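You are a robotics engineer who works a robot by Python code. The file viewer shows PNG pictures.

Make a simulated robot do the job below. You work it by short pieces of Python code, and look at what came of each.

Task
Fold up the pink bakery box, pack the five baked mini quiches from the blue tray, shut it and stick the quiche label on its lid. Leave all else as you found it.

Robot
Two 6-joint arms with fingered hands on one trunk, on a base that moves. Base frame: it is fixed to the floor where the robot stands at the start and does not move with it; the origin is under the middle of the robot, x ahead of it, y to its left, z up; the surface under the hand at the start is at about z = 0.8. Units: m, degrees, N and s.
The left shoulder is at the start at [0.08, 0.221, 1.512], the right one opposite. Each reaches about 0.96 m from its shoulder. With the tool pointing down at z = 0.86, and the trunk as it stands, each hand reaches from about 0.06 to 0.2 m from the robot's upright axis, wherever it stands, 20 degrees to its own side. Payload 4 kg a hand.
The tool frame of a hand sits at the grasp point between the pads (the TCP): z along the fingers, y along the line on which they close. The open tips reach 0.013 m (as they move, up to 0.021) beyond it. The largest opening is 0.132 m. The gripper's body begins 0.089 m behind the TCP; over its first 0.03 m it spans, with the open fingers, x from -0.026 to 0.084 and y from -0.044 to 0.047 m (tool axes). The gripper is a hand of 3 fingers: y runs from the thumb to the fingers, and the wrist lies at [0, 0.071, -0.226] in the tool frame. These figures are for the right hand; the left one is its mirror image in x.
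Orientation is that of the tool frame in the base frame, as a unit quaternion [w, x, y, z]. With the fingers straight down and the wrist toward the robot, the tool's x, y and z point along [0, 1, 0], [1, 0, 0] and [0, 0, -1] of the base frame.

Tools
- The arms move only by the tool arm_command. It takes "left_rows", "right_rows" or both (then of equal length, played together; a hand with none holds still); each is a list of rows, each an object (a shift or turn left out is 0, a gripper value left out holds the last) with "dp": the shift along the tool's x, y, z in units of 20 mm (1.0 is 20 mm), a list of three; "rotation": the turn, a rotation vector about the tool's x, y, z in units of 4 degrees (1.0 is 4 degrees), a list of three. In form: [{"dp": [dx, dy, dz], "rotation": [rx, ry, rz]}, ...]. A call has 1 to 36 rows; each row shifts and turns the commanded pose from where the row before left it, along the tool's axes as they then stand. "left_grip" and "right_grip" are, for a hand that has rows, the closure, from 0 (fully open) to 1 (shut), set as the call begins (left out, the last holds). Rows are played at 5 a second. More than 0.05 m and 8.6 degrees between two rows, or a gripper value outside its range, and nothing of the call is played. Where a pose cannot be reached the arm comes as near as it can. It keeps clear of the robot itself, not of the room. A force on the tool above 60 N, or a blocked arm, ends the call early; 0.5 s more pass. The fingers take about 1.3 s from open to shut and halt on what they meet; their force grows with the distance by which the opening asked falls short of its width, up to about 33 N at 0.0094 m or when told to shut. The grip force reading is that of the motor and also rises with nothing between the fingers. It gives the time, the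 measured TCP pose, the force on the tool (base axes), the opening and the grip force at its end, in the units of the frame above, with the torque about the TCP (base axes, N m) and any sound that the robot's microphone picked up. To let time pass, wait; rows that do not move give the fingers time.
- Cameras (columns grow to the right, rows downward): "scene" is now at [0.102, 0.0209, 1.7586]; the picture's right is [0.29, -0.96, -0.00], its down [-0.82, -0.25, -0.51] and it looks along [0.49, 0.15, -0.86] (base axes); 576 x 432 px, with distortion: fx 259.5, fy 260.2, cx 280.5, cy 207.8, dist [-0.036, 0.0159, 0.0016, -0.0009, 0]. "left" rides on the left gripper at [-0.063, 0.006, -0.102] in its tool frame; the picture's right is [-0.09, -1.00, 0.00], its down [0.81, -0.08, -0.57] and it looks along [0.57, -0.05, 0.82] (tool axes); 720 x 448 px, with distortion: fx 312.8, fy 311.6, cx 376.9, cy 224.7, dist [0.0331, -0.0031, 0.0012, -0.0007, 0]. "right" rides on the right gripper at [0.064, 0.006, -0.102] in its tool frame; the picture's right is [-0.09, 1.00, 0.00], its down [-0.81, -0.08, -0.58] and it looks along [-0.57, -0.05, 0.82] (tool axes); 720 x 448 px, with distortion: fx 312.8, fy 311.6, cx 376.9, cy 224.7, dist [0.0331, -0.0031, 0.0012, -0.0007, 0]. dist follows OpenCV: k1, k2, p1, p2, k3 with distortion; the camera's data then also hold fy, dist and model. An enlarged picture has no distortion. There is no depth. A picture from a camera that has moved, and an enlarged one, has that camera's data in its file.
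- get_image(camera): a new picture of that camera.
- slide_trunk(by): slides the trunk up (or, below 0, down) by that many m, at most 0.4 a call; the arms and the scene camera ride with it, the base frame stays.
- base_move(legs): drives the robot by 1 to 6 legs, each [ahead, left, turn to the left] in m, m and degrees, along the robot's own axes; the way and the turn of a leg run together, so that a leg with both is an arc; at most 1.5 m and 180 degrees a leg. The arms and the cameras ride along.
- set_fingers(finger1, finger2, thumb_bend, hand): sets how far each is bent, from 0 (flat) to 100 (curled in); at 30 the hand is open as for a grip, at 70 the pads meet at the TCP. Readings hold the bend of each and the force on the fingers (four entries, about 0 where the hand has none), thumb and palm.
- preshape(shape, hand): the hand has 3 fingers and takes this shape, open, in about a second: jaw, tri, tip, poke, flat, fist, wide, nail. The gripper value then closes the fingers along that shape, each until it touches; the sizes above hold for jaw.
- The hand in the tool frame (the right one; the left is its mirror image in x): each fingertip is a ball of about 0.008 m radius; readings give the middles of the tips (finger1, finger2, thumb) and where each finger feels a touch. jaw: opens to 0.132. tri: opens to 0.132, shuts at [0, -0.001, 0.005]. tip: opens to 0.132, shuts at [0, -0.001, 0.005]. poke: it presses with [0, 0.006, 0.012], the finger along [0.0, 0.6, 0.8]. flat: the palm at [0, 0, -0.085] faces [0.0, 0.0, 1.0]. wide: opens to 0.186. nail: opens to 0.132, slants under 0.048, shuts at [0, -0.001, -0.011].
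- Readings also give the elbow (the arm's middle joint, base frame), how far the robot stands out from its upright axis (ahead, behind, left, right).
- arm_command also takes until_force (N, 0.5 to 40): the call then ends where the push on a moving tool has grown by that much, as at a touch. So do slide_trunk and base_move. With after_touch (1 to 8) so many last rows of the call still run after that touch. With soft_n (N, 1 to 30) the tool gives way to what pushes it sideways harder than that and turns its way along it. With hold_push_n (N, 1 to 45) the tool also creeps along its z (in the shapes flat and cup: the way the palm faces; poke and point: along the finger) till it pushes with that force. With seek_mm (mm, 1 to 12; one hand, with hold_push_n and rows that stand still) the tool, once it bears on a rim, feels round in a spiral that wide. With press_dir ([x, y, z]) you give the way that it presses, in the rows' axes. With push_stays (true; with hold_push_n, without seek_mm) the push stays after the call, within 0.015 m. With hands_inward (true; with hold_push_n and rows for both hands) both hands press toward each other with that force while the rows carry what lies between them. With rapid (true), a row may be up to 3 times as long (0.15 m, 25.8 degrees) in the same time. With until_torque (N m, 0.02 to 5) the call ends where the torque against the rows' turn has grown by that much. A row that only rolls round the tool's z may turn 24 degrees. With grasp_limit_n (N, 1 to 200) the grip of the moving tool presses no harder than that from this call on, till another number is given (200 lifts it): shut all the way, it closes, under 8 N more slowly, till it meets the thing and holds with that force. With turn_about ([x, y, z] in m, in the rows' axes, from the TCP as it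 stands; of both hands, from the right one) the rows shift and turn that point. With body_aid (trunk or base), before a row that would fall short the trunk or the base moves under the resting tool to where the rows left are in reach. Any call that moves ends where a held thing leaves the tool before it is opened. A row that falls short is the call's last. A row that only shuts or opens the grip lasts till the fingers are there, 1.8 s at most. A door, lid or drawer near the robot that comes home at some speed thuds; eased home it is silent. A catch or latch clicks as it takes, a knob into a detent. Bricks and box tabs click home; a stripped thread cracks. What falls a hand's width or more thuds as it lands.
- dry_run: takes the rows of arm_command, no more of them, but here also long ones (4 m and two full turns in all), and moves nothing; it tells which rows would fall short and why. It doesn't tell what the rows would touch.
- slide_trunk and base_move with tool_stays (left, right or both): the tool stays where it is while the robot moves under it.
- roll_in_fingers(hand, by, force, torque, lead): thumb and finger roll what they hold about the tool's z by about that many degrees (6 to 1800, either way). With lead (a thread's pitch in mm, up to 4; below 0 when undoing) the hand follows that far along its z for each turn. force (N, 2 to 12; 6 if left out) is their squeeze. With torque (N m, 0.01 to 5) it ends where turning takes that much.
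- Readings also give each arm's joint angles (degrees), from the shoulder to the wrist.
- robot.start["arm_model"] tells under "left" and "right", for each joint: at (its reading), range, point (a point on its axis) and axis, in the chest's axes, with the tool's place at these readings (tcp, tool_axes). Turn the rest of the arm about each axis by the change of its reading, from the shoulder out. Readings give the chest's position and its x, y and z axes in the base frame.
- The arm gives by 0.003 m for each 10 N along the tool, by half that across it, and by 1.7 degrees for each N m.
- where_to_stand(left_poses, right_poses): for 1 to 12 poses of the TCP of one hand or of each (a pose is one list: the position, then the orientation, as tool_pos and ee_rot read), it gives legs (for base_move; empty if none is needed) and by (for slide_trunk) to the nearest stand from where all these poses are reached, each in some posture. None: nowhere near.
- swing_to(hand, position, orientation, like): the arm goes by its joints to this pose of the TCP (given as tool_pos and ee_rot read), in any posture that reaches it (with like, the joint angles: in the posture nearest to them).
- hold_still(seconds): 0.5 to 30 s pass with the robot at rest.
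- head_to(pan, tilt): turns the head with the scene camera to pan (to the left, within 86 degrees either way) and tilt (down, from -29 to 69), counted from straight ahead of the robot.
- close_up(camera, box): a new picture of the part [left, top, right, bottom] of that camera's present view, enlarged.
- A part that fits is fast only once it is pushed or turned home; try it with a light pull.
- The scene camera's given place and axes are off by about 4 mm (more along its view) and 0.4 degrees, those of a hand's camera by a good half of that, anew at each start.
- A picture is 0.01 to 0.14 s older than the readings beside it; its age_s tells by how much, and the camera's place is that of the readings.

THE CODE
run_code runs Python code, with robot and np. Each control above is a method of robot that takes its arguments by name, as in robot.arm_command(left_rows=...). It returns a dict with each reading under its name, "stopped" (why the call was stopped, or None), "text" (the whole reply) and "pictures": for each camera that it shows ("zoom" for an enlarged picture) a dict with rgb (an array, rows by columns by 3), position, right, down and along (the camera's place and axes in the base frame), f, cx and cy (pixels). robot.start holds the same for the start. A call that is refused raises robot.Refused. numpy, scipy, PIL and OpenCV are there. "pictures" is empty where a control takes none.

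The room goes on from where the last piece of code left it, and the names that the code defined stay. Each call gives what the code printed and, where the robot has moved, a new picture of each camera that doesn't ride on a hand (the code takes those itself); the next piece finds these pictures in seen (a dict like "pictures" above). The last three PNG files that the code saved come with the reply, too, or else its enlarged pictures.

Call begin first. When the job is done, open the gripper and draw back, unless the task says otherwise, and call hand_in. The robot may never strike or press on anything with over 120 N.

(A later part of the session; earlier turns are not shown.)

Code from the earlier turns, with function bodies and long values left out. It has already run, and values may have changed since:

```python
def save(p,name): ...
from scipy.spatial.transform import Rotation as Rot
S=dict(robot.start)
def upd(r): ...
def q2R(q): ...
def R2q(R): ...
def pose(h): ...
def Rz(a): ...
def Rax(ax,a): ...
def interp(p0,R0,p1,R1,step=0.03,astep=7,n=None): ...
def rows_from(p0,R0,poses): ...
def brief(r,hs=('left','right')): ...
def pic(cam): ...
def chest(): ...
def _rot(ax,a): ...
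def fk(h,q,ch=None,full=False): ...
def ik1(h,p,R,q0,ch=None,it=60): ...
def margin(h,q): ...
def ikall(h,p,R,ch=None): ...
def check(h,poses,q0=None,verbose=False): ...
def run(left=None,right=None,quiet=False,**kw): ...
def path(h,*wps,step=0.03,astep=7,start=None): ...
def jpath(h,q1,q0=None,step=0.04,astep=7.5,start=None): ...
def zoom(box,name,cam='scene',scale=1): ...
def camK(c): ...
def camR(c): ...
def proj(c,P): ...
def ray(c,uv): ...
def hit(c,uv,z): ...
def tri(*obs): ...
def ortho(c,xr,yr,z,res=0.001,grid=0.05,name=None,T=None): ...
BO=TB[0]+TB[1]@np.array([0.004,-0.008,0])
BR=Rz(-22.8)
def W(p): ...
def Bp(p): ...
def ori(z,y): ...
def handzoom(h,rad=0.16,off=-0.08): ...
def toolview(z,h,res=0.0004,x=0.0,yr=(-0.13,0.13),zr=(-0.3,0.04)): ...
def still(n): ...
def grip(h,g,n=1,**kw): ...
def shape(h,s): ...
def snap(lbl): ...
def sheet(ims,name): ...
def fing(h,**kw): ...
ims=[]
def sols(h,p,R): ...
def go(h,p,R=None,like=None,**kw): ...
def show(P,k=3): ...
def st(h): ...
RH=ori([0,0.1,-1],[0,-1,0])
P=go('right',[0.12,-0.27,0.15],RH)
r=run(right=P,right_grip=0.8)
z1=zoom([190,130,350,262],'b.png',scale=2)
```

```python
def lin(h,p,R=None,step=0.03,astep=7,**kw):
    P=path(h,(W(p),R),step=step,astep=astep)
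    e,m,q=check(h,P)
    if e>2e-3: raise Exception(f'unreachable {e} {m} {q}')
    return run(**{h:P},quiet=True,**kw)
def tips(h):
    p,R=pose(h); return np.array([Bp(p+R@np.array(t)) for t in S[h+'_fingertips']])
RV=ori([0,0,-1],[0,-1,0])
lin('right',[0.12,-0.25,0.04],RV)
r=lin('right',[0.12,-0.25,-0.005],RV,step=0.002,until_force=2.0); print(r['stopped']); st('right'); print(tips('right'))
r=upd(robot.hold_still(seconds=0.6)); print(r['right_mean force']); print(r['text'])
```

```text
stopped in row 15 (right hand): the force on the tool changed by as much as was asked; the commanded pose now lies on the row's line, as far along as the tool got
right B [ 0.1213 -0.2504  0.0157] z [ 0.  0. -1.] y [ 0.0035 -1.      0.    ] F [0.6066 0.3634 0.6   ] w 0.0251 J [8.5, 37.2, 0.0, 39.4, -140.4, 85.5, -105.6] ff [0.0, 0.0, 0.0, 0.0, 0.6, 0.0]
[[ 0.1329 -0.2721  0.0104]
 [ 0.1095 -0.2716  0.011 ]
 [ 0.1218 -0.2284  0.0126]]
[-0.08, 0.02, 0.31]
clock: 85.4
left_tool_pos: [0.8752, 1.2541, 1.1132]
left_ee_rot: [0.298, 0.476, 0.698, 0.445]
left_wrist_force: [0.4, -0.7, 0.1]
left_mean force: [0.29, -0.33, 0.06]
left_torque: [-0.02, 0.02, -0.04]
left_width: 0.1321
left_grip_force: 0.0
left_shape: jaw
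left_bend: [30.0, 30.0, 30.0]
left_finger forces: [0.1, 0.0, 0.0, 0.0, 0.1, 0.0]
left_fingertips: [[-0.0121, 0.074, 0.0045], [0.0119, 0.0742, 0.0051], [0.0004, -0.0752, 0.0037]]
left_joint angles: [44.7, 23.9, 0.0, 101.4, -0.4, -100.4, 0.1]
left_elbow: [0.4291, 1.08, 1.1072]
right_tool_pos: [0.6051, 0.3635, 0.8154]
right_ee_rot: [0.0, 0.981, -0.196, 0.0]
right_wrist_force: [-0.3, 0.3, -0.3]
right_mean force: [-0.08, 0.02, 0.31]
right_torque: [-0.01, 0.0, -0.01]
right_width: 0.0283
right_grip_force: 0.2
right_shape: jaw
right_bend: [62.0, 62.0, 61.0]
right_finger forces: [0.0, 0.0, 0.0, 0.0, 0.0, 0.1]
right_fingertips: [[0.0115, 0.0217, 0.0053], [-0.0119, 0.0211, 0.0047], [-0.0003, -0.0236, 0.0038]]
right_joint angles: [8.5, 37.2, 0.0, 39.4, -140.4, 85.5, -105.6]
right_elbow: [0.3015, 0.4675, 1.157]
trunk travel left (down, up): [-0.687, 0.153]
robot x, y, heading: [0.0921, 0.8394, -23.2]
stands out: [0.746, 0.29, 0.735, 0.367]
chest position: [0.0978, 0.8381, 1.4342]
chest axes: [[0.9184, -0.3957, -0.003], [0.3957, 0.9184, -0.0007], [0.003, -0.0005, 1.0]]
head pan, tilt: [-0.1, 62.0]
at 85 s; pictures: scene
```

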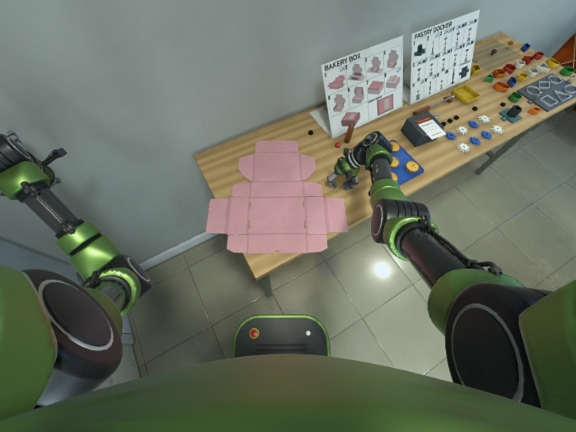

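```python
def rel(h,d,n=1,hold=3,**kw):
    p,R=pose(h); dp=R.T@(BR@np.array(d,float))/0.02/n
    rows=[{'dp':[float(x) for x in dp],'rotation':[0,0,0]}]*n+still(hold)
    return upd(robot.arm_command(**{h+'_rows':rows},**kw))
def mf(h): return BR.T@np.array(S[h+'_mean force'])
for i in range(6):
    r=rel('right',[0,0,-0.0005],hold=4); print(Bp(pose('right')[0]),mf('right'),S['right_finger forces'],tips('right')[:,2])
    if mf('right')[2]>6: break
print(r['text'])
```

```text
[ 0.1195 -0.251   0.0155] [-0.0601  0.0398  0.34  ] [0.1, 0.0, 0.0, 0.0, 0.2, 0.0] [0.0102 0.0108 0.0119]
[ 0.1209 -0.25    0.015 ] [ 0.0771 -0.0544 -0.09  ] [0.1, 0.0, 0.1, 0.0, 0.0, 0.1] [0.0097 0.0103 0.0114]
[ 0.1209 -0.25    0.015 ] [ 0.064 -0.049  0.16 ] [0.0, 0.0, 0.0, 0.1, 0.0, 0.0] [0.0097 0.0103 0.0114]
[ 0.1189 -0.2504  0.0136] [0.7893 0.2125 1.94  ] [0.1, 0.0, 0.0, 0.0, 1.9, 0.1] [0.0083 0.0089 0.01  ]
[ 0.1204 -0.2511  0.0155] [-0.8525 -0.4235  2.75  ] [0.3, 0.1, 0.0, 0.0, 2.1, 0.1] [0.0101 0.0108 0.0119]
[ 0.1204 -0.2513  0.0155] [-1.7467  0.1553  4.82  ] [0.9, 0.2, 0.0, 0.0, 4.0, 0.0] [0.0101 0.0108 0.0119]
clock: 92.0
left_tool_pos: [0.8749, 1.2544, 1.1131]
left_ee_rot: [0.298, 0.475, 0.698, 0.445]
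left_wrist_force: [0.6, 0.2, 0.1]
left_mean force: [-0.14, 0.06, 0.27]
left_torque: [0.04, -0.02, -0.01]
left_width: 0.1321
left_grip_force: 0.0
left_shape: jaw
left_bend: [30.0, 30.0, 30.0]
left_finger forces: [0.1, 0.0, 0.0, 0.0, 0.0, 0.0]
left_fingertips: [[-0.0121, 0.074, 0.0045], [0.0119, 0.0742, 0.0051], [0.0004, -0.0752, 0.0037]]
left_joint angles: [44.6, 23.9, 0.0, 101.3, -0.4, -100.3, 0.2]
left_elbow: [0.4291, 1.08, 1.1072]
right_tool_pos: [0.604, 0.3627, 0.8155]
right_ee_rot: [-0.001, 0.981, -0.196, -0.001]
right_wrist_force: [-1.0, 0.6, 4.4]
right_mean force: [-1.55, 0.82, 4.82]
right_torque: [0.07, -0.04, 0.02]
right_width: 0.0267
right_grip_force: 0.0
right_shape: jaw
right_bend: [62.0, 62.0, 62.0]
right_finger forces: [0.9, 0.2, 0.0, 0.0, 4.0, 0.0]
right_fingertips: [[0.0115, 0.0217, 0.0053], [-0.0119, 0.0211, 0.0047], [0.0, -0.022, 0.0036]]
right_touch: [[0.0126, 0.0204, 0.0138], -, [0.0016, -0.0242, 0.015]]
right_joint angles: [8.6, 37.8, 0.0, 38.2, -140.3, 85.2, -106.1]
right_elbow: [0.299, 0.4681, 1.1593]
right joints allow a turn about the tool's z of: [70.0, -10.0]
trunk travel left (down, up): [-0.687, 0.153]
robot x, y, heading: [0.0921, 0.8394, -23.2]
stands out: [0.746, 0.29, 0.735, 0.368]
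chest position: [0.0965, 0.8399, 1.4338]
chest axes: [[0.9184, -0.3957, -0.0022], [0.3957, 0.9184, -0.001], [0.0024, 0.0, 1.0]]
head pan, tilt: [-0.1, 62.0]
at 92 s; pictures: scene
```

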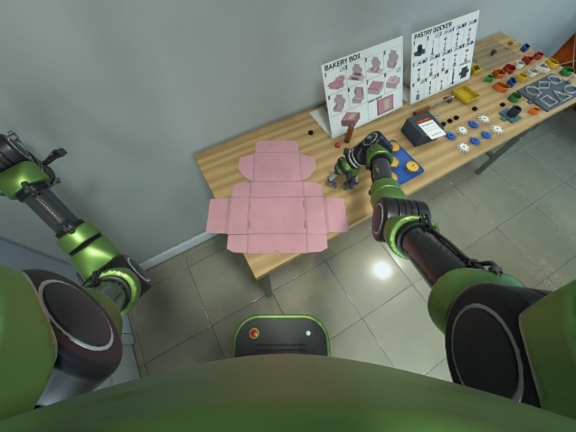

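```python
rel('right',[0,0,0.05],n=2,hold=0)
RH=ori([0,0.08,-1],[0,-1,0])
lin('right',[0.005,-0.05,0.05],RH,right_grip=0.55)
lin('right',[0.005,-0.05,0.024],RH)
r=lin('right',[0.005,-0.05,0.005],RH,step=0.002,until_force=8.0); print(r['stopped']); 
r=rel('right',[0,0,0]); st('right'); print(mf('right'),tips('right'),r.get('right_touch'))
shape('left','nail'); grip('left',0.66); print(S['left_fingertips'])
RN=ori([np.sin(np.radians(15)),0,-np.cos(np.radians(15))],[-1,0,0])
print(sols('left',[-0.15,0.06,0.1],RN))
P=go('left',[-0.15,0.07,0.12],RN,like=[-39,-19,0,105,-44,-48,-122]); show(P); print(check('left',P))
```

```text
stopped in row 6 (right hand): the force on the tool changed by as much as was asked; the commanded pose now lies on the row's line, as far along as the tool got
right B [ 0.0077 -0.0501  0.0215] z [-0.0018  0.0811 -0.9967] y [-0.0071 -0.9967 -0.0811] F [ 0.6881 -1.1209  3.2   ] w 0.0589 J [-11.7, 14.0, 0.0, 76.0, -135.9, 81.8, -81.8] ff [3.1, 0.2, 0.0, 0.0, 0.0, 0.0]
[ 0.7717 -0.0553  2.96  ] [[ 0.0195 -0.0875  0.0131]
 [-0.0049 -0.0875  0.0135]
 [ 0.0082 -0.0129  0.0204]] [[0.0119, 0.039, 0.0148], None, None]
[[-0.0118, 0.0303, -0.0102], [0.0125, 0.0306, -0.0103], [0.0004, -0.0309, -0.0123]]
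[[-40, -23, 0, 124, -38, -60, -132], [-40, -23, 0, 124, 142, 60, 48]]
[[ 0.0755  0.5856  0.2911]
 [ 0.1053  0.489   0.2674]
 [ 0.1135  0.3922  0.2421]
 [ 0.1013  0.3014  0.2159]
 [ 0.0716  0.2222  0.1899]
 [ 0.0293  0.1589  0.1656]
 [-0.0196  0.1135  0.1447]
 [-0.0691  0.0856  0.1291]
 [-0.1138  0.0726  0.1204]
 [-0.15    0.07    0.12  ]]
(np.float64(4.453867248121321e-06), np.float64(16.233505277528934), array([ -38.0733,  -23.5582,    0.    ,  127.3327,  -35.6944,  -61.0332, -136.2012]))
at 102 s; pictures: scene
```

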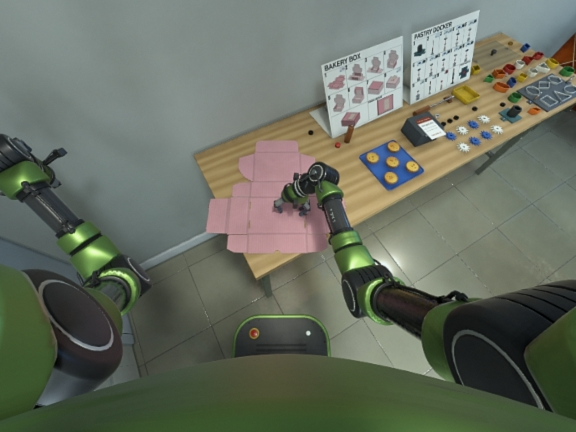

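```python
lin('right',[0.005,-0.05,0.024],RV)
r=lin('right',[0.005,-0.05,0.005],RV,step=0.002,until_force=5.0)
r=upd(robot.arm_command(right_rows=still(8),hold_push_n=12)); print(r['stopped']); st('right'); print(tips('right'),r.get('right_touch'))
r=run(left=P); st('left'); st('right')
save(pic('left'),'a.png'); save(pic('right'),'b.png')
```

```text
None
right B [ 0.0042 -0.0509  0.0165] z [ 0.0008 -0.0039 -1.    ] y [ 0.0035 -1.      0.0039] F [-0.99   -0.7416 13.4   ] w 0.0597 J [-13.9, 14.2, 0.0, 76.0, -140.9, 81.6, -79.6] ff [5.2, 7.4, 0.1, 0.0, 1.2, 0.0]
[[ 0.016  -0.0888  0.0118]
 [-0.0075 -0.0884  0.0115]
 [ 0.0035 -0.0113  0.0126]] [[0.0108, 0.0386, 0.014], [-0.0127, 0.0391, 0.014], [-0.0005, -0.0423, 0.014]]
t=112.7 stopped=None
  left: p=[0.4778 0.763  0.9218] q=[ 0.073 -0.549  0.825 -0.111] F=[0.6, -0.5, -0.2] T=[0.02, 0.0, 0.01] w=0.0439 g=0.1 J=[-39.0, -23.7, 0.0, 127.8, -36.5, -61.5, -135.5]
left B [-0.1511  0.0688  0.1218] z [ 0.2634 -0.001  -0.9647] y [-0.9647 -0.0016 -0.2634] F [ 0.7469 -0.2284 -0.2   ] w 0.0439 J [-39.0, -23.7, 0.0, 127.8, -36.5, -61.5, -135.5] ff [0.0, 0.0, 0.1, 0.1, 0.1, 0.0]
right B [ 0.0042 -0.0511  0.0164] z [ 0.0024 -0.0016 -1.    ] y [ 0.0012 -1.      0.0016] F [ 0.044   0.6694 12.5   ] w 0.0599 J [-13.9, 14.3, 0.0, 75.8, -140.9, 81.5, -79.7] ff [5.3, 4.4, 0.1, 0.0, 2.9, 0.0]
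at 113 s; pictures: scene, a.png, b.png
```

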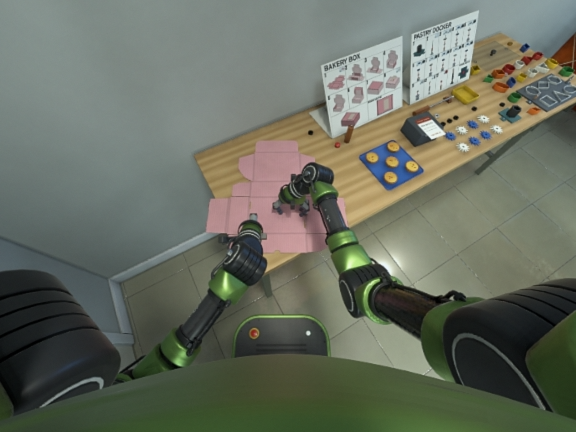

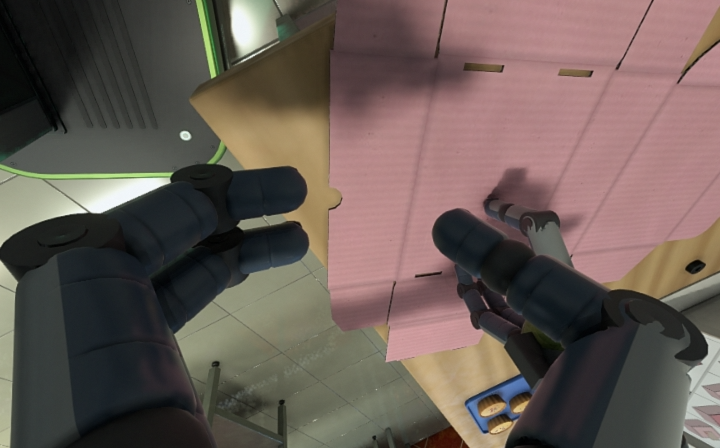

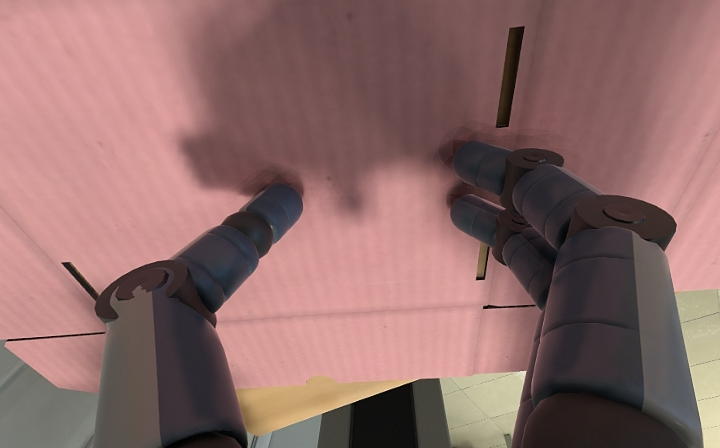

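```python
cl=pic('left')
for uv in ((331,150),(329,250),(340,199),(484,68),(576,73)): print(Bp(hit(cl,uv,0.802)))
def tcp_for(ptB,R,tool_pt): return np.array(ptB,float)-BR.T@R@np.array(tool_pt,float)
FT=np.array([0,0.0305,-0.0103])
lin('left',tcp_for([-0.168,0.06,0.025],RN,FT),RN)
r=lin('left',tcp_for([-0.168,0.06,0.004],RN,FT),RN,step=0.002,until_force=2.5); print(r['stopped'])
r=rel('left',[0,0,0]); st('left'); print(mf('left'),tips('left'),r.get('left_touch'))
cl=pic('left'); save(cl,'a.png'); zoom([220,140,420,290],'b.png',cam='left')
```

```text
[-0.1504  0.043   0.002 ]
[-0.1515 -0.0525  0.002 ]
[-0.1428  0.0007  0.002 ]
[-0.0418  0.1023  0.002 ]
[0.0394 0.102  0.002 ]
stopped in row 10 (left hand): the force on the tool changed by as much as was asked; the commanded pose now lies on the row's line, as far along as the tool got
left B [-0.1329  0.0607  0.0062] z [ 0.2595 -0.0034 -0.9657] y [-0.9658 -0.0008 -0.2595] F [0.0922 0.0388 0.4   ] w 0.0443 J [-37.6, -20.4, 0.0, 106.1, -44.1, -46.6, -122.1] ff [0.3, 0.2, 0.0, 0.1, 0.0, 0.0]
[0.0097 0.08   0.3   ] [[-0.165   0.0729  0.0073]
 [-0.1661  0.0494  0.0076]
 [-0.1062  0.0603  0.0261]] None
at 118 s; pictures: scene, a.png, b.png
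```

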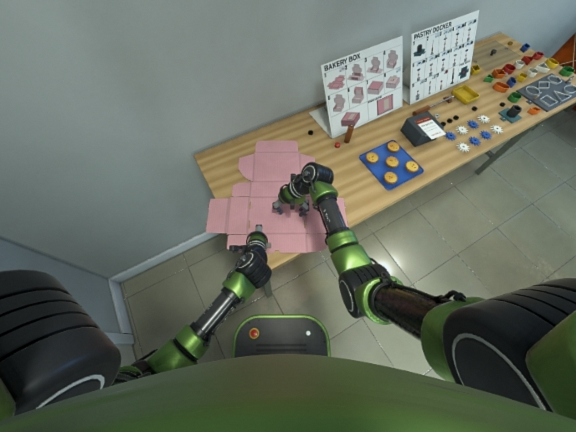

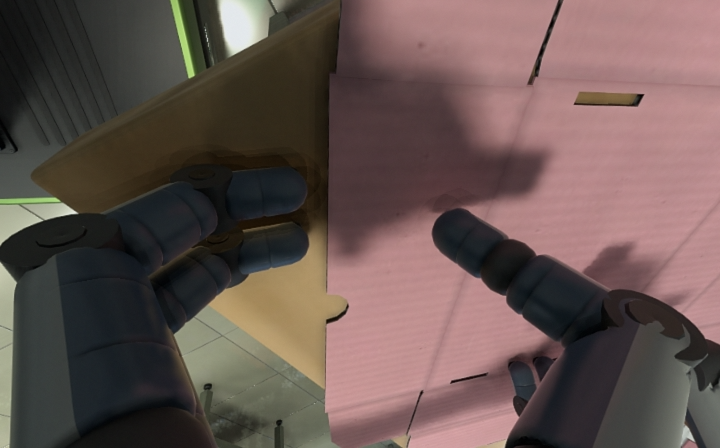

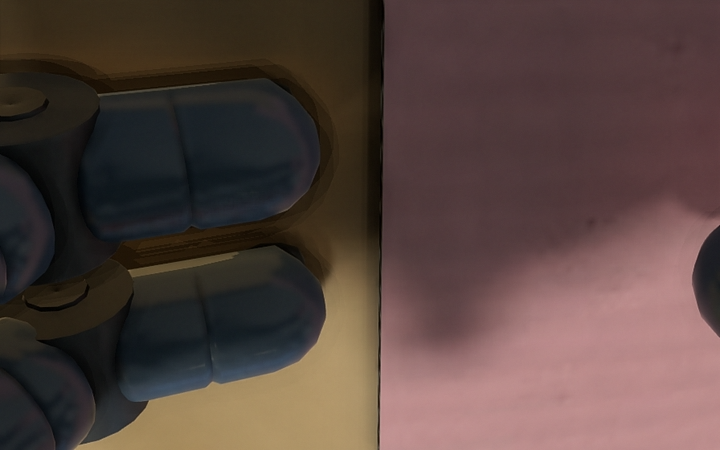

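```python
def tdir(h,d):
    R=pose(h)[1]; v=R.T@(BR@np.array(d,float)); return [float(x) for x in v/np.linalg.norm(v)]
for i in range(6):
    r=rel('left',[0.002,0,0],n=2,hold=3,hold_push_n=3,press_dir=tdir('left',[0,0,-1]))
    print(r['stopped'],mf('left'),tips('left')[0],S['left_finger forces'],r.get('left_touch'))
    if mf('left')[0]<-6: break
zoom([220,140,420,290],'b.png',cam='left'); save(pic('right'),'a.png')
```

```text
None [-1.4296 -0.1345  3.11  ] [-0.1622  0.0719  0.0075] [1.5, 1.5, 0.0, 0.1, 0.0, 0.0] [[-0.0122, 0.0317, -0.003], [0.0115, 0.032, -0.0025], None]
None [-0.8672  0.1019  2.43  ] [-0.1614  0.0719  0.0078] [0.6, 0.7, 0.1, 0.0, 0.1, 0.0] [[-0.0125, 0.0318, -0.0024], [0.012, 0.0327, -0.0033], None]
None [-0.9355  0.2901  2.91  ] [-0.1576  0.0724  0.0085] [0.0, 1.1, 0.1, 0.0, 0.0, 0.1] [None, [0.0106, 0.0328, -0.0032], None]
None [-0.7638 -0.5055  4.12  ] [-0.1575  0.0737  0.0082] [1.8, 0.7, 0.1, 0.1, 0.1, 0.1] [[-0.0121, 0.0325, -0.0034], [0.0125, 0.032, -0.0023], None]
None [-1.5689 -0.3449  3.17  ] [-0.1554  0.0734  0.008 ] [2.5, 0.5, 0.1, 0.0, 0.0, 0.0] [[-0.0123, 0.0313, -0.0028], [0.0122, 0.0288, -0.0042], None]
None [-2.3476  0.2172  3.02  ] [-0.1542  0.0737  0.008 ] [0.9, 2.8, 0.0, 0.0, 0.0, 0.0] [[-0.0106, 0.0268, -0.0039], [0.0111, 0.0288, -0.0035], None]
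at 126 s; pictures: scene, b.png, a.png
```

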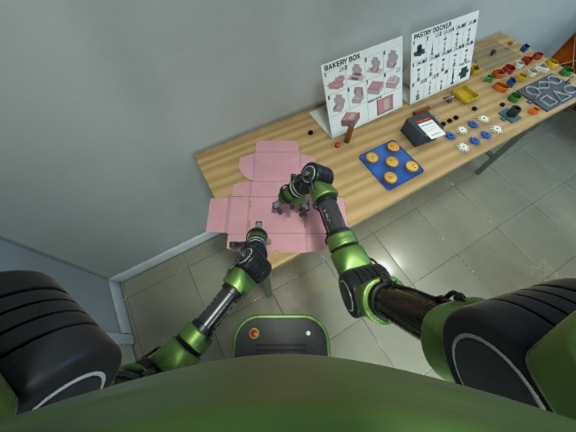

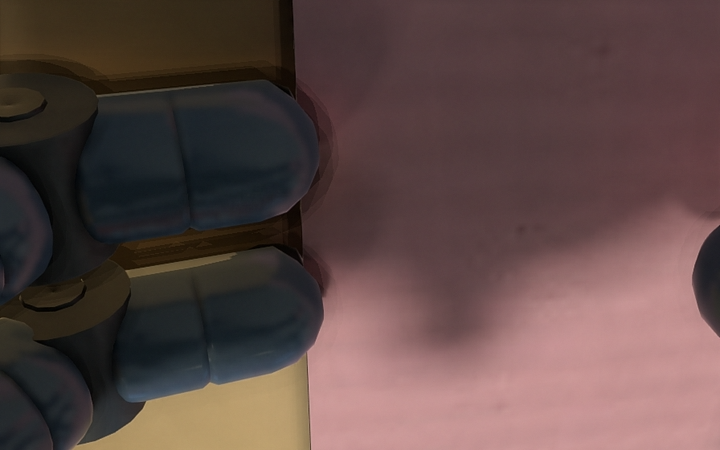

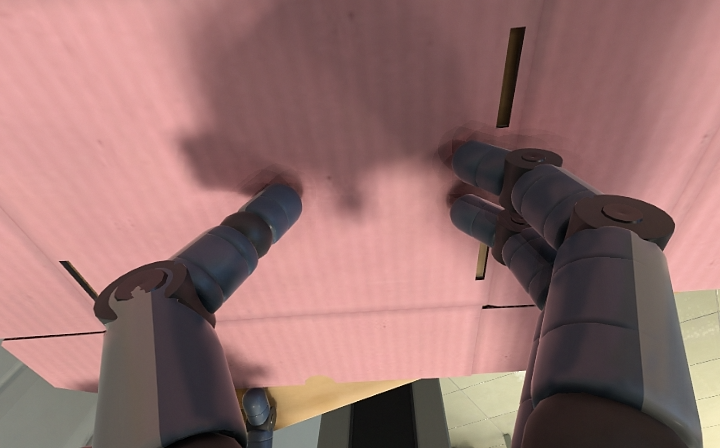

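```python
r=rel('left',[0.0015,0,0],n=2,hold=3,hold_push_n=3,press_dir=tdir('left',[0,0,-1]))
print(r['stopped'],mf('left'),tips('left')[0],S['left_finger forces'],r.get('left_touch'))
for i in range(3):
    r=rel('left',[0.0003,0,0.002],n=1,hold=3)
    print(r['stopped'],mf('left'),tips('left')[0],S['left_finger forces'],r.get('left_touch'))
zoom([220,140,420,290],'b.png',cam='left'); save(pic('right'),'a.png')
```

```text
None [-2.6823  0.9877  3.11  ] [-0.1518  0.0735  0.008 ] [1.3, 2.7, 0.0, 0.0, 0.0, 0.0] [[-0.0116, 0.0295, -0.0041], [0.0127, 0.0287, -0.0043], None]
None [-1.3707  0.2157  0.05  ] [-0.1502  0.0726  0.0086] [0.1, 1.3, 0.1, 0.0, 0.1, 0.0] [None, [0.0159, 0.0269, -0.0019], None]
None [-0.8435  0.1227 -0.36  ] [-0.1504  0.0718  0.0105] [0.0, 0.1, 0.1, 0.0, 0.1, 0.1] None
None [-0.0487 -0.4002  0.08  ] [-0.1486  0.0719  0.0128] [0.1, 0.1, 0.0, 0.0, 0.0, 0.0] None
at 131 s; pictures: scene, b.png, a.png
```

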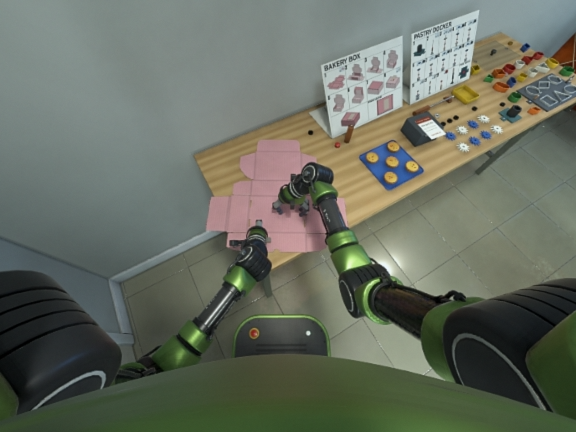

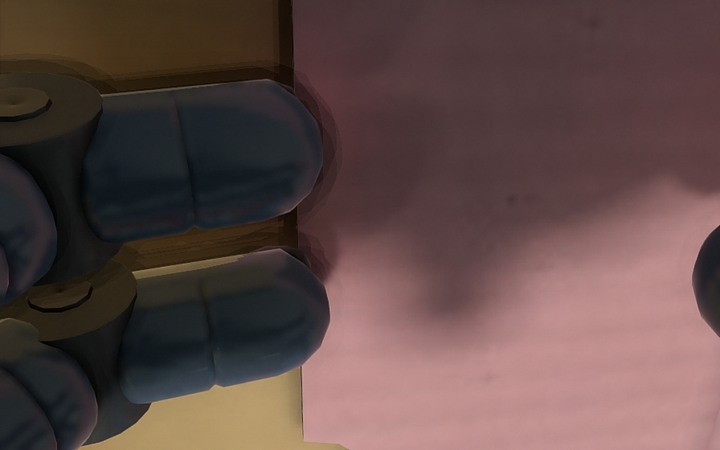

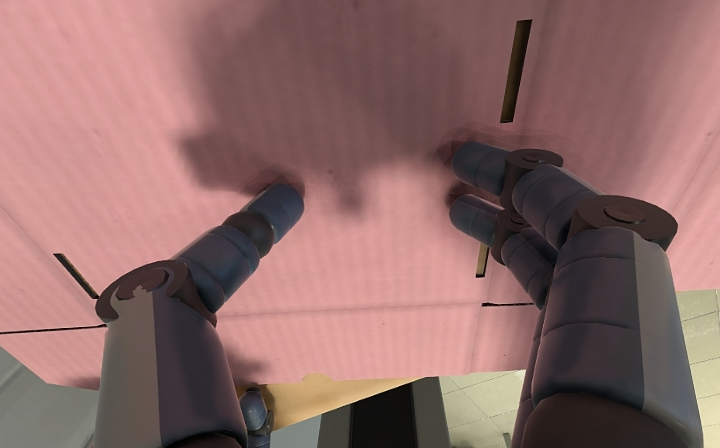

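```python
r=upd(robot.arm_command(right_rows=still(8),hold_push_n=18)); st('right')
a=4; RN=ori([np.sin(np.radians(a)),0,-np.cos(np.radians(a))],[-1,0,0])
lin('left',tcp_for([-0.166,0.045,0.02],RN,FT),RN,step=0.01)
r=lin('left',tcp_for([-0.166,0.045,0.004],RN,FT),RN,step=0.002,until_force=2.5); print(r['stopped'])
for i in range(8):
    r=rel('left',[0.002,0,0],n=2,hold=3,hold_push_n=3,press_dir=tdir('left',[0,0,-1]))
    print(r['stopped'],mf('left'),tips('left')[0],S['left_finger forces'],r.get('left_touch'))
    if mf('left')[0]<-2.5: break
print(S['left_fingertips'])
zoom([220,140,420,290],'b.png',cam='left'); save(pic('right'),'a.png')
```

```text
right B [ 0.005  -0.0504  0.0164] z [ 0.0028 -0.0035 -1.    ] y [ 0.0012 -1.      0.0035] F [-3.415  -0.1338 17.9   ] w 0.0585 J [-14.0, 14.5, 0.0, 75.5, -141.0, 81.3, -79.7] ff [6.4, 6.4, 0.0, 0.0, 5.6, 0.1]
stopped in row 9 (left hand): the force on the tool changed by as much as was asked; the commanded pose now lies on the row's line, as far along as the tool got
None [-1.0437  0.2121  2.9   ] [-0.1637  0.0564  0.009 ] [0.0, 0.0, 0.0, 0.1, 1.8, 0.0] [None, None, [0.0028, -0.0328, -0.0008]]
None [-1.0579  0.0651  3.22  ] [-0.1621  0.0564  0.008 ] [0.0, 0.0, 0.0, 0.1, 2.6, 0.0] [None, None, [0.0019, -0.0315, -0.0008]]
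None [-1.4252 -0.0676  2.93  ] [-0.159   0.0569  0.0095] [0.0, 0.0, 0.0, 0.0, 2.7, 0.0] [None, None, [0.002, -0.0321, -0.0015]]
None [-1.0493 -0.2133  2.56  ] [-0.1574  0.0581  0.0096] [0.0, 0.1, 0.0, 0.1, 3.6, 0.1] [None, None, [0.0014, -0.0321, -0.001]]
None [-1.1804 -0.366   3.13  ] [-0.156   0.0566  0.009 ] [0.0, 0.1, 0.1, 0.0, 3.0, 0.0] [None, None, [0.0018, -0.0302, -0.0017]]
None [-0.5105  0.4146  2.24  ] [-0.1544  0.057   0.0105] [0.1, 0.0, 0.0, 0.1, 3.6, 0.1] [None, None, [0.002, -0.0335, -0.0013]]
None [-0.2599  0.2053  2.58  ] [-0.1515  0.0575  0.0083] [0.0, 0.1, 0.0, 0.0, 2.7, 0.1] [None, None, [0.002, -0.0308, -0.0016]]
None [-1.7841  0.0636  3.41  ] [-0.1502  0.0568  0.0096] [0.0, 0.4, 0.1, 0.1, 2.2, 0.1] [None, [0.0122, 0.0257, -0.0051], [0.0021, -0.0308, -0.0006]]
[[-0.0119, 0.0311, -0.0117], [0.0123, 0.0314, -0.0112], [0.0002, -0.031, -0.0114]]
at 147 s; pictures: scene, b.png, a.png
```

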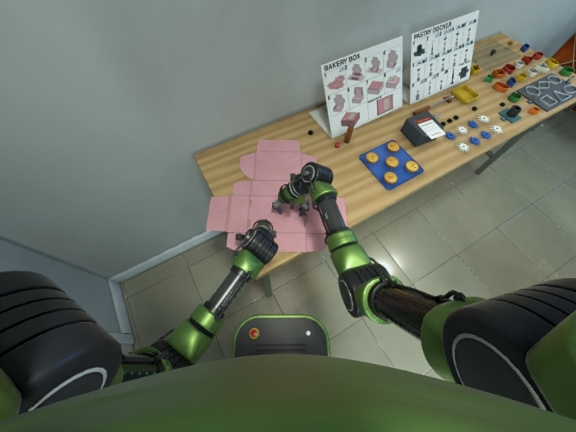

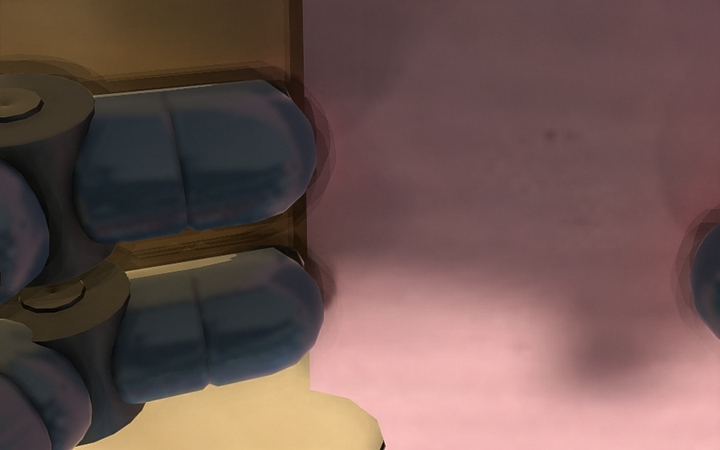

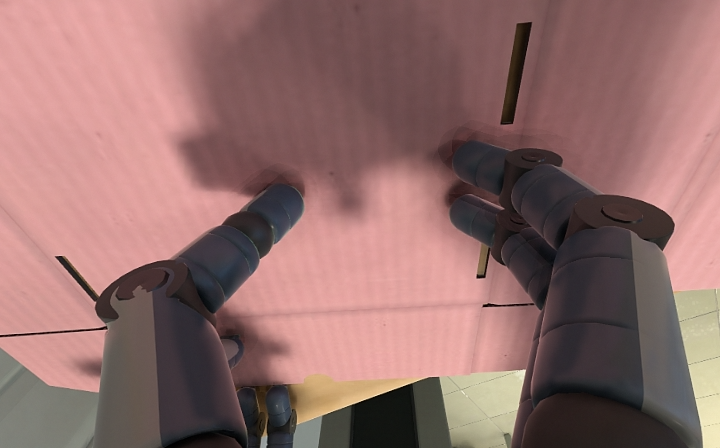

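```python
rel('left',[-0.005,0,0.06],n=3,hold=0)
P=go('left',[-0.12,0.30,0.2],ori([0.2,-0.2,-1],[-1,0.4,0])); run(left=P,left_grip=0,quiet=True); st('left')
shape('left','jaw')
rel('right',[0,0,0.04],n=3,hold=0); grip('right',0)
z1=zoom([185,140,365,290],'b.png',scale=2)
ortho(z1,(-0.28,0.36),(-0.34,0.38),0.0,res=0.0006,grid=0.05,name='a.png',T=(BO,BR))
```

```text
left B [-0.1202  0.2993  0.2021] z [ 0.1935 -0.196  -0.9613] y [-0.9084  0.3343 -0.251 ] F [ 0.0294  0.4462 -0.2   ] w 0.1324 J [35.6, -12.0, 0.0, 132.8, -133.8, 87.6, -41.2] ff [0.0, 0.1, 0.0, 0.1, 0.0, 0.0]
at 158 s; pictures: scene, b.png, a.png
```

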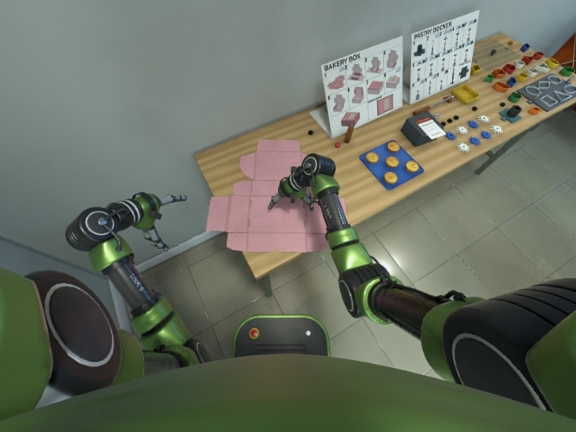

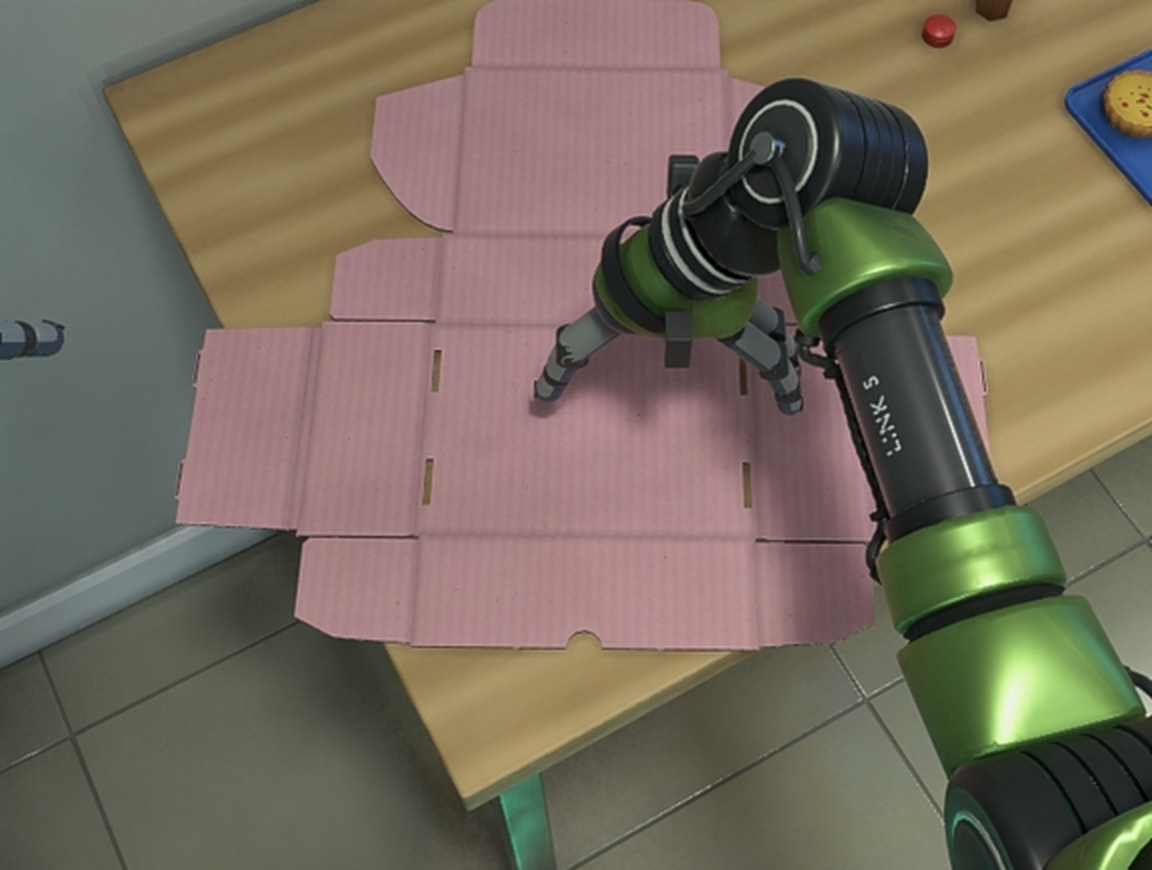

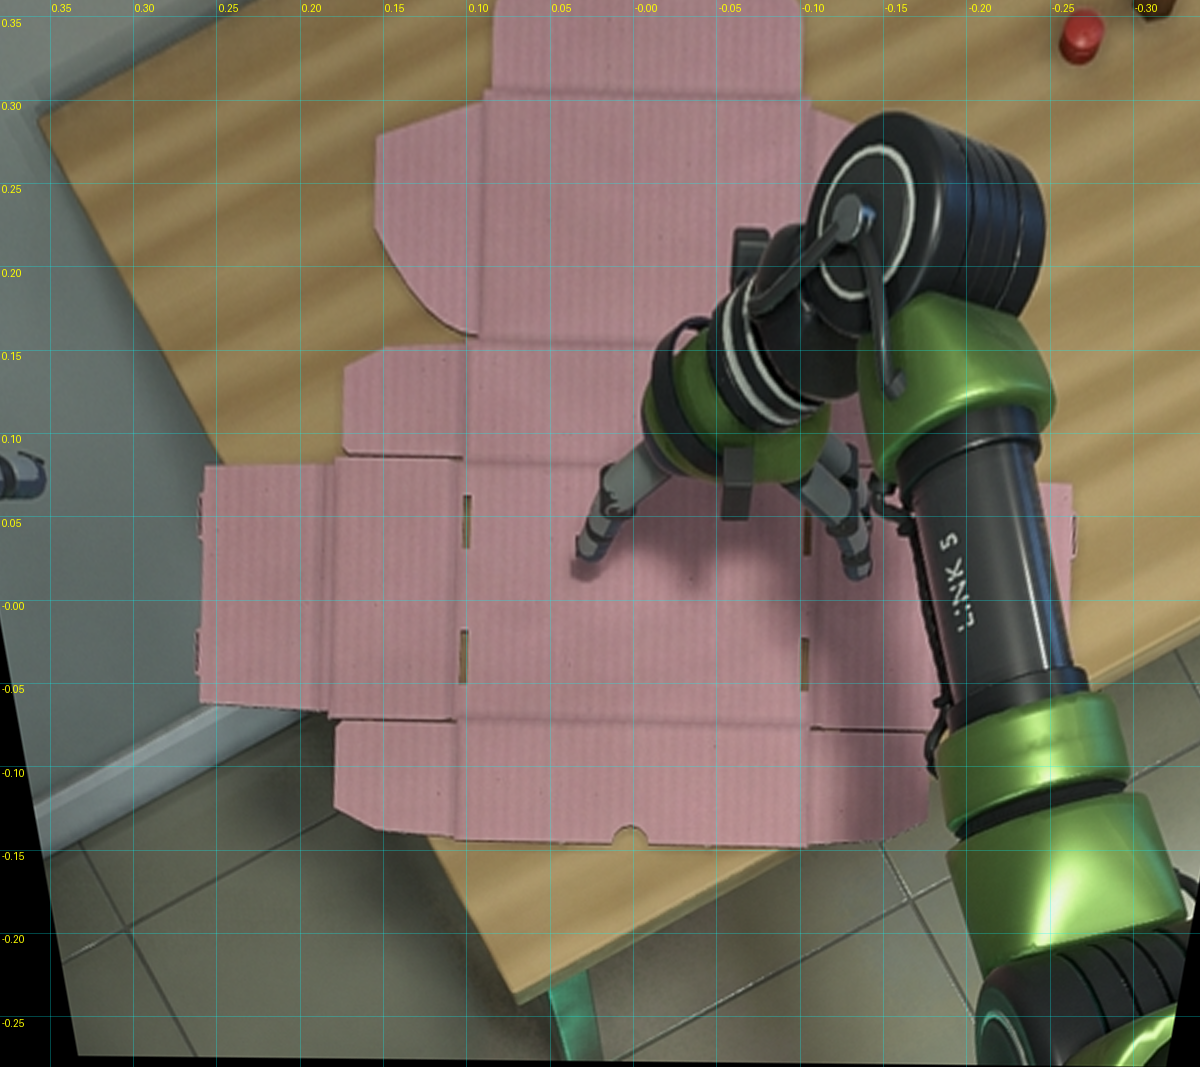

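```python
TC=W([-0.234,0.073,0]); TR=BR@Rz(28.5)
def Tp(p): return TR.T@(np.array(p)-TC)
# present blank pose
bo=W([0.005,0.0,0]); bR=BR@Rz(-1.3)
lin('right',[0.005,-0.02,0.025],RV)
r=lin('right',[0.005,-0.02,0.005],RV,step=0.002,until_force=4.0)
r=upd(robot.arm_command(right_rows=still(5),hold_push_n=10)); st('right'); print(r.get('right_touch'))
def carry(h,bo,bR,bo1,bR1,step=0.008,astep=2.0):
    p,R=pose(h); lp=bR.T@(p-bo); lR=bR.T@R
    return [(o+RR@lp,RR@lR) for o,RR in interp(bo,bR,bo1,bR1,step,astep)]
bo1=TC+TR@np.array([0.10,-0.075,0])
P=carry('right',bo,bR,bo1,TR); print(len(P),check('right',P))
r=run(right=P,hold_push_n=10); st('right')
```

```text
right B [ 0.0036 -0.0207  0.0129] z [ 0.0024 -0.0016 -1.    ] y [ 0.0055 -1.      0.0016] F [-1.3775  0.1803  9.7   ] w 0.1316 J [-17.3, 15.7, 0.0, 73.5, -141.1, 78.7, -77.8] ff [2.1, 3.5, 0.0, 0.0, 4.1, 0.1]
[[0.0117, 0.0732, 0.0116], [-0.0132, 0.0748, 0.0117], [0.0002, -0.0756, 0.0116]]
16 (np.float64(3.983846332508515e-07), np.float64(22.95147296991935), array([ -28.1146,    9.8035,    0.    ,   80.7673, -140.0286,   92.0485,  -91.5534]))
t=166.6 stopped=None
  right: p=[0.5137 0.7132 0.8148] q=[0.002 0.998 0.059 0.002] F=[3.1, -3.6, 10.0] T=[-0.05, -0.03, -0.04] w=0.1315 g=0.0 J=[-28.3, 9.1, 0.0, 82.4, -140.2, 92.1, -90.6]
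right B [-0.0987  0.0368  0.0148] z [ 0.0054 -0.0018 -1.    ] y [ 0.4934 -0.8698  0.0042] F [ 4.2528 -2.1174 10.    ] w 0.1315 J [-28.3, 9.1, 0.0, 82.4, -140.2, 92.1, -90.6] ff [2.5, 2.5, 0.0, 0.0, 4.8, 0.0]
at 167 s; pictures: scene
```

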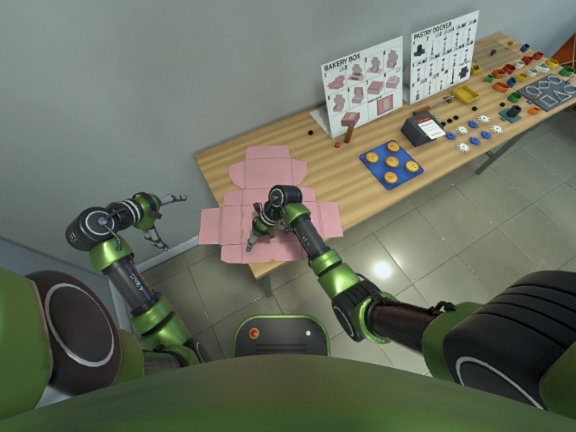

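```python
rel('right',[0,0,0.05],n=3,hold=0)
P=go('right',[0.0,-0.36,0.16],ori([0,0.2,-1],[-0.3,-1,0])); run(right=P,quiet=True)
z1=zoom([185,135,365,290],'b.png',scale=2)
ortho(z1,(-0.28,0.40),(-0.34,0.38),0.0,res=0.0006,grid=0.05,name='a.png',T=(BO,BR))
```

```text
at 171 s; pictures: scene, b.png, a.png
```

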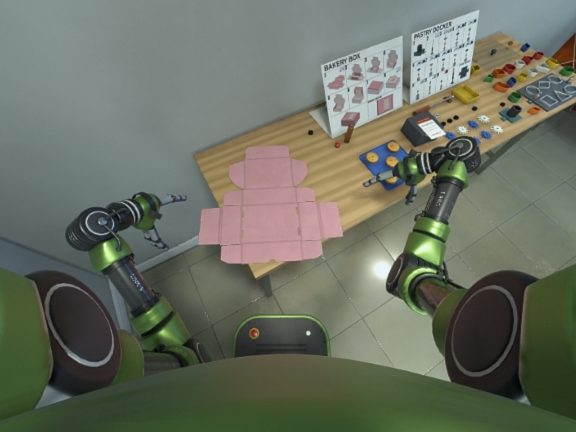

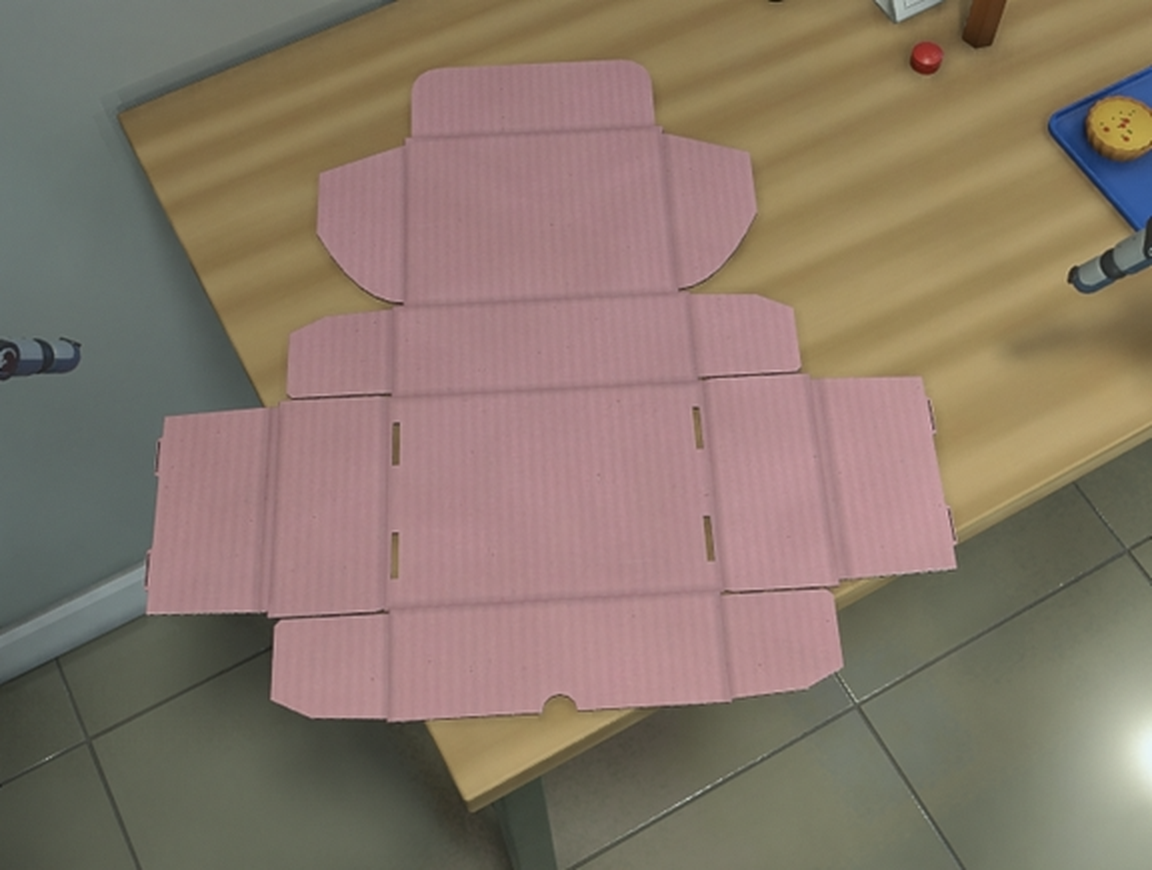

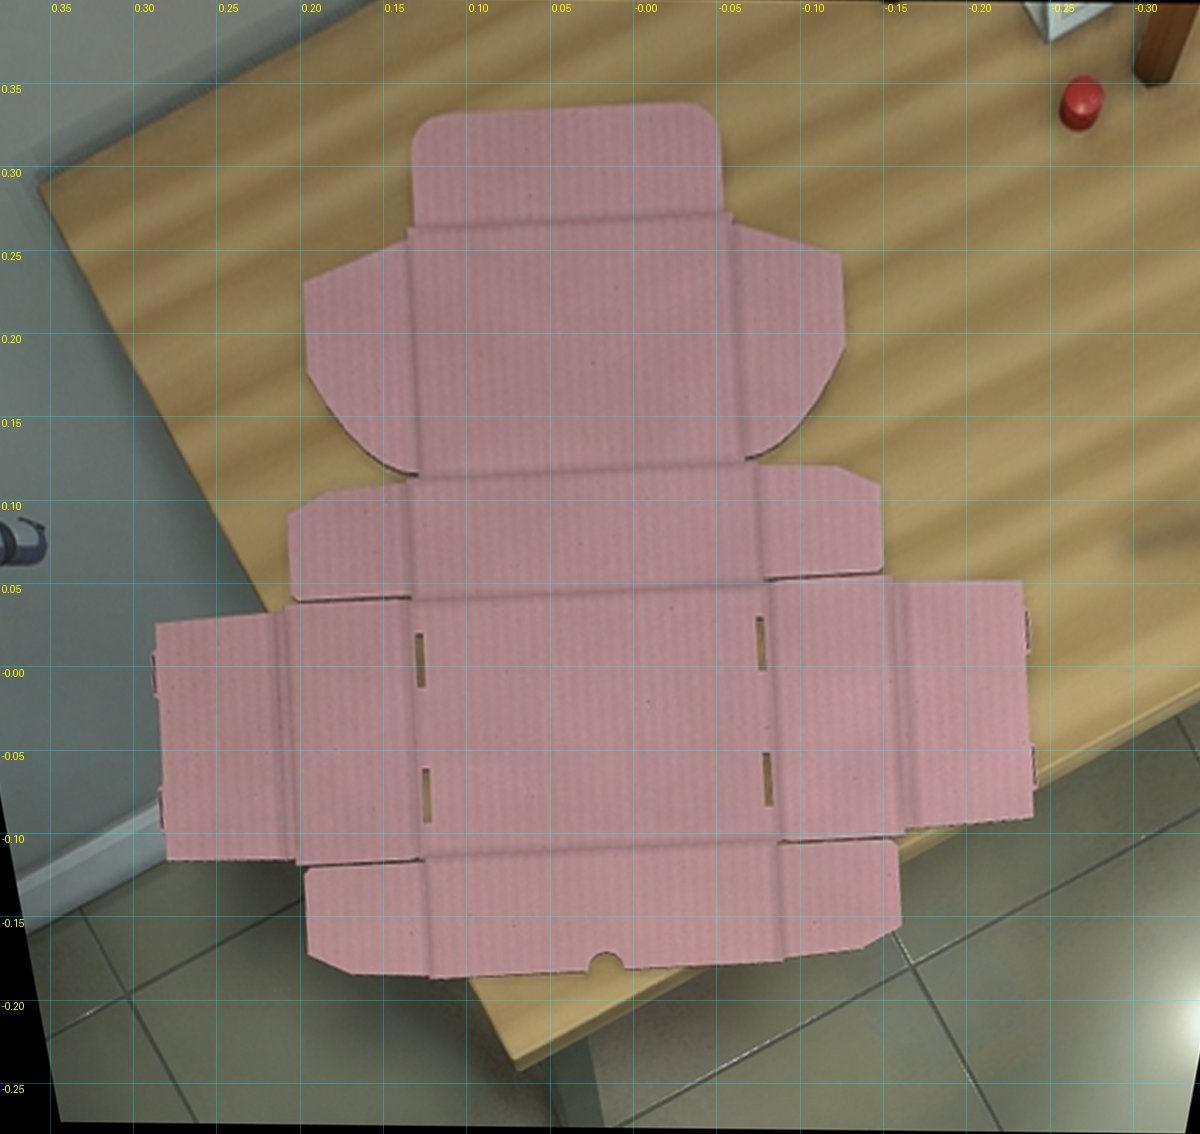

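```python
bo=W([-0.032,0.0235,0]); bR=BR@Rz(2.7)
BO,BR=bo.copy(),bR.copy()
RP=ori([0,-1,0],[0,0,1])
print(sols('left',[0,0.235,0.002],RP), S['left_joint angles'])
P=go('left',[0,0.32,0.01],RP); show(P); e,m,q=check('left',P); print(e,m,q)
p0=W([0,0.235,0.0015]); lp=bR.T@(p0-bo); lR=bR.T@RP
print(check('left',[(p0,RP)]+[(o+RR@lp,RR@lR) for o,RR in interp(bo,bR,bo1,TR,0.008,2)],q0=q))
```

```text
[] [35.5, -11.9, 0.0, 132.8, -133.9, 87.6, -41.2]
Traceback (most recent call last):
  File "code31", line 6, in <module>
    P=go('left',[0,0.32,0.01],RP); show(P); e,m,q=check('left',P); print(e,m,q)
  File "code19", line 8, in go
    q=min(ss,key=lambda s:np.abs(s-ref).sum())
ValueError: min() iterable argument is empty
at 171 s; pictures: none, as the robot has not moved
```

```python
print(Bp(chest()[0]))
for yaw in (0,20,40,60):
    for ysg in (1,-1):
        zz=[np.sin(np.radians(yaw)),-np.cos(np.radians(yaw)),0]
        RP=ori(zz,[0,0,ysg]); p0=W([-0.03,0.235,0.0015]); lp=bR.T@(p0-bo); lR=bR.T@RP
        print(yaw,ysg,sols('left',[-0.03,0.235,0.002],RP),'end',[np.round(s).astype(int).tolist() for s in ikall('left',bo1+TR@lp,TR@lR)])
```

```text
[-0.5007 -0.0087  0.634 ]
0 1 [] end [[68, -11, 0, 74, 37, -98, -135], [68, -11, 0, 74, -143, 98, 45]]
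0 -1 [] end []
20 1 [[41, 11, 0, 49, 47, -84, -124], [41, 11, 0, 49, -133, 84, 56]] end [[79, -20, 0, 81, 41, -92, -131], [79, -20, 0, 81, -139, 92, 49]]
20 -1 [] end []
40 1 [[43, -2, 0, 66, 53, -74, -111], [43, -2, 0, 66, -127, 74, 69]] end [[93, -29, 0, 86, 45, -85, -129], [-87, -53, 0, 86, 98, 45, -46], [93, -29, 0, 86, -135, 85, 51]]
40 -1 [] end []
60 1 [[40, -14, 0, 77, 58, -56, -98], [40, -14, 0, 77, -122, 56, 82]] end [[-64, -47, 0, 89, -75, -45, 122], [-64, -47, 0, 89, 104, 45, -58]]
60 -1 [] end []
at 171 s; pictures: none, as the robot has not moved
```

```python
def drive_to(x,y,hd):
    x0,y0,h0=S['robot x, y, heading']; dh=hd-h0
    d=Rz(-hd)@np.array([x-x0,y-y0,0]); legs=[]
    if abs(dh)>0.3: legs.append([0,0,float(dh)])
    legs.append([float(d[0]),float(d[1]),0]); r=upd(robot.base_move(legs=legs)); print(legs,r['stopped'],r['robot x, y, heading']); return r
qL=[40,-5,0,125,-133,87,-41]; qR=[25,-5,0,125,-133,90,-60]
print(S['right_joint angles'])
L=jpath('left',qL); Rr=jpath('right',qR); show(L); show(Rr)
run(L,Rr,quiet=True)
tgt=TC+TR@np.array([-0.42,-0.075,0]); print(tgt)
drive_to(tgt[0],tgt[1],5.7)
r=upd(robot.slide_trunk(by=-0.08)); print(Tp(chest()[0])); st('left'); st('right')
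```

```text
[28.8, 19.6, 0.0, 89.1, -125.2, 113.3, -80.3]
[[-0.0427  0.3294  0.1972]]
[[-0.0051 -0.3613  0.1603]
 [-0.0449 -0.3218  0.1939]]
[-0.0075  0.6827  0.8   ]
[[0, 0, 28.9], [-0.1146727504714058, -0.14603691601217741, 0]] None [-0.0068, 0.6812, 5.3]
[-0.4166 -0.0754  0.5558]
left B [-0.3018  0.3253  0.1199] z [ 0.2818 -0.0859 -0.9556] y [-0.948  -0.1782 -0.2636] F [-0.2314  0.3413  0.1   ] w 0.1324 J [39.8, -5.3, 0.0, 125.4, -133.1, 86.8, -40.7] ff [0.0, 0.0, 0.0, 0.0, 0.0, 0.0]
right B [ 0.0096 -0.2463  0.1135] z [ 0.1843  0.1825 -0.9658] y [-0.3002 -0.9252 -0.2322] F [ 0.7353 -0.2634 -0.2   ] w 0.1315 J [24.7, -4.6, 0.0, 124.4, -133.1, 89.8, -60.1] ff [0.0, 0.0, 0.0, 0.1, 0.0, 0.1]
at 178 s; pictures: scene
```

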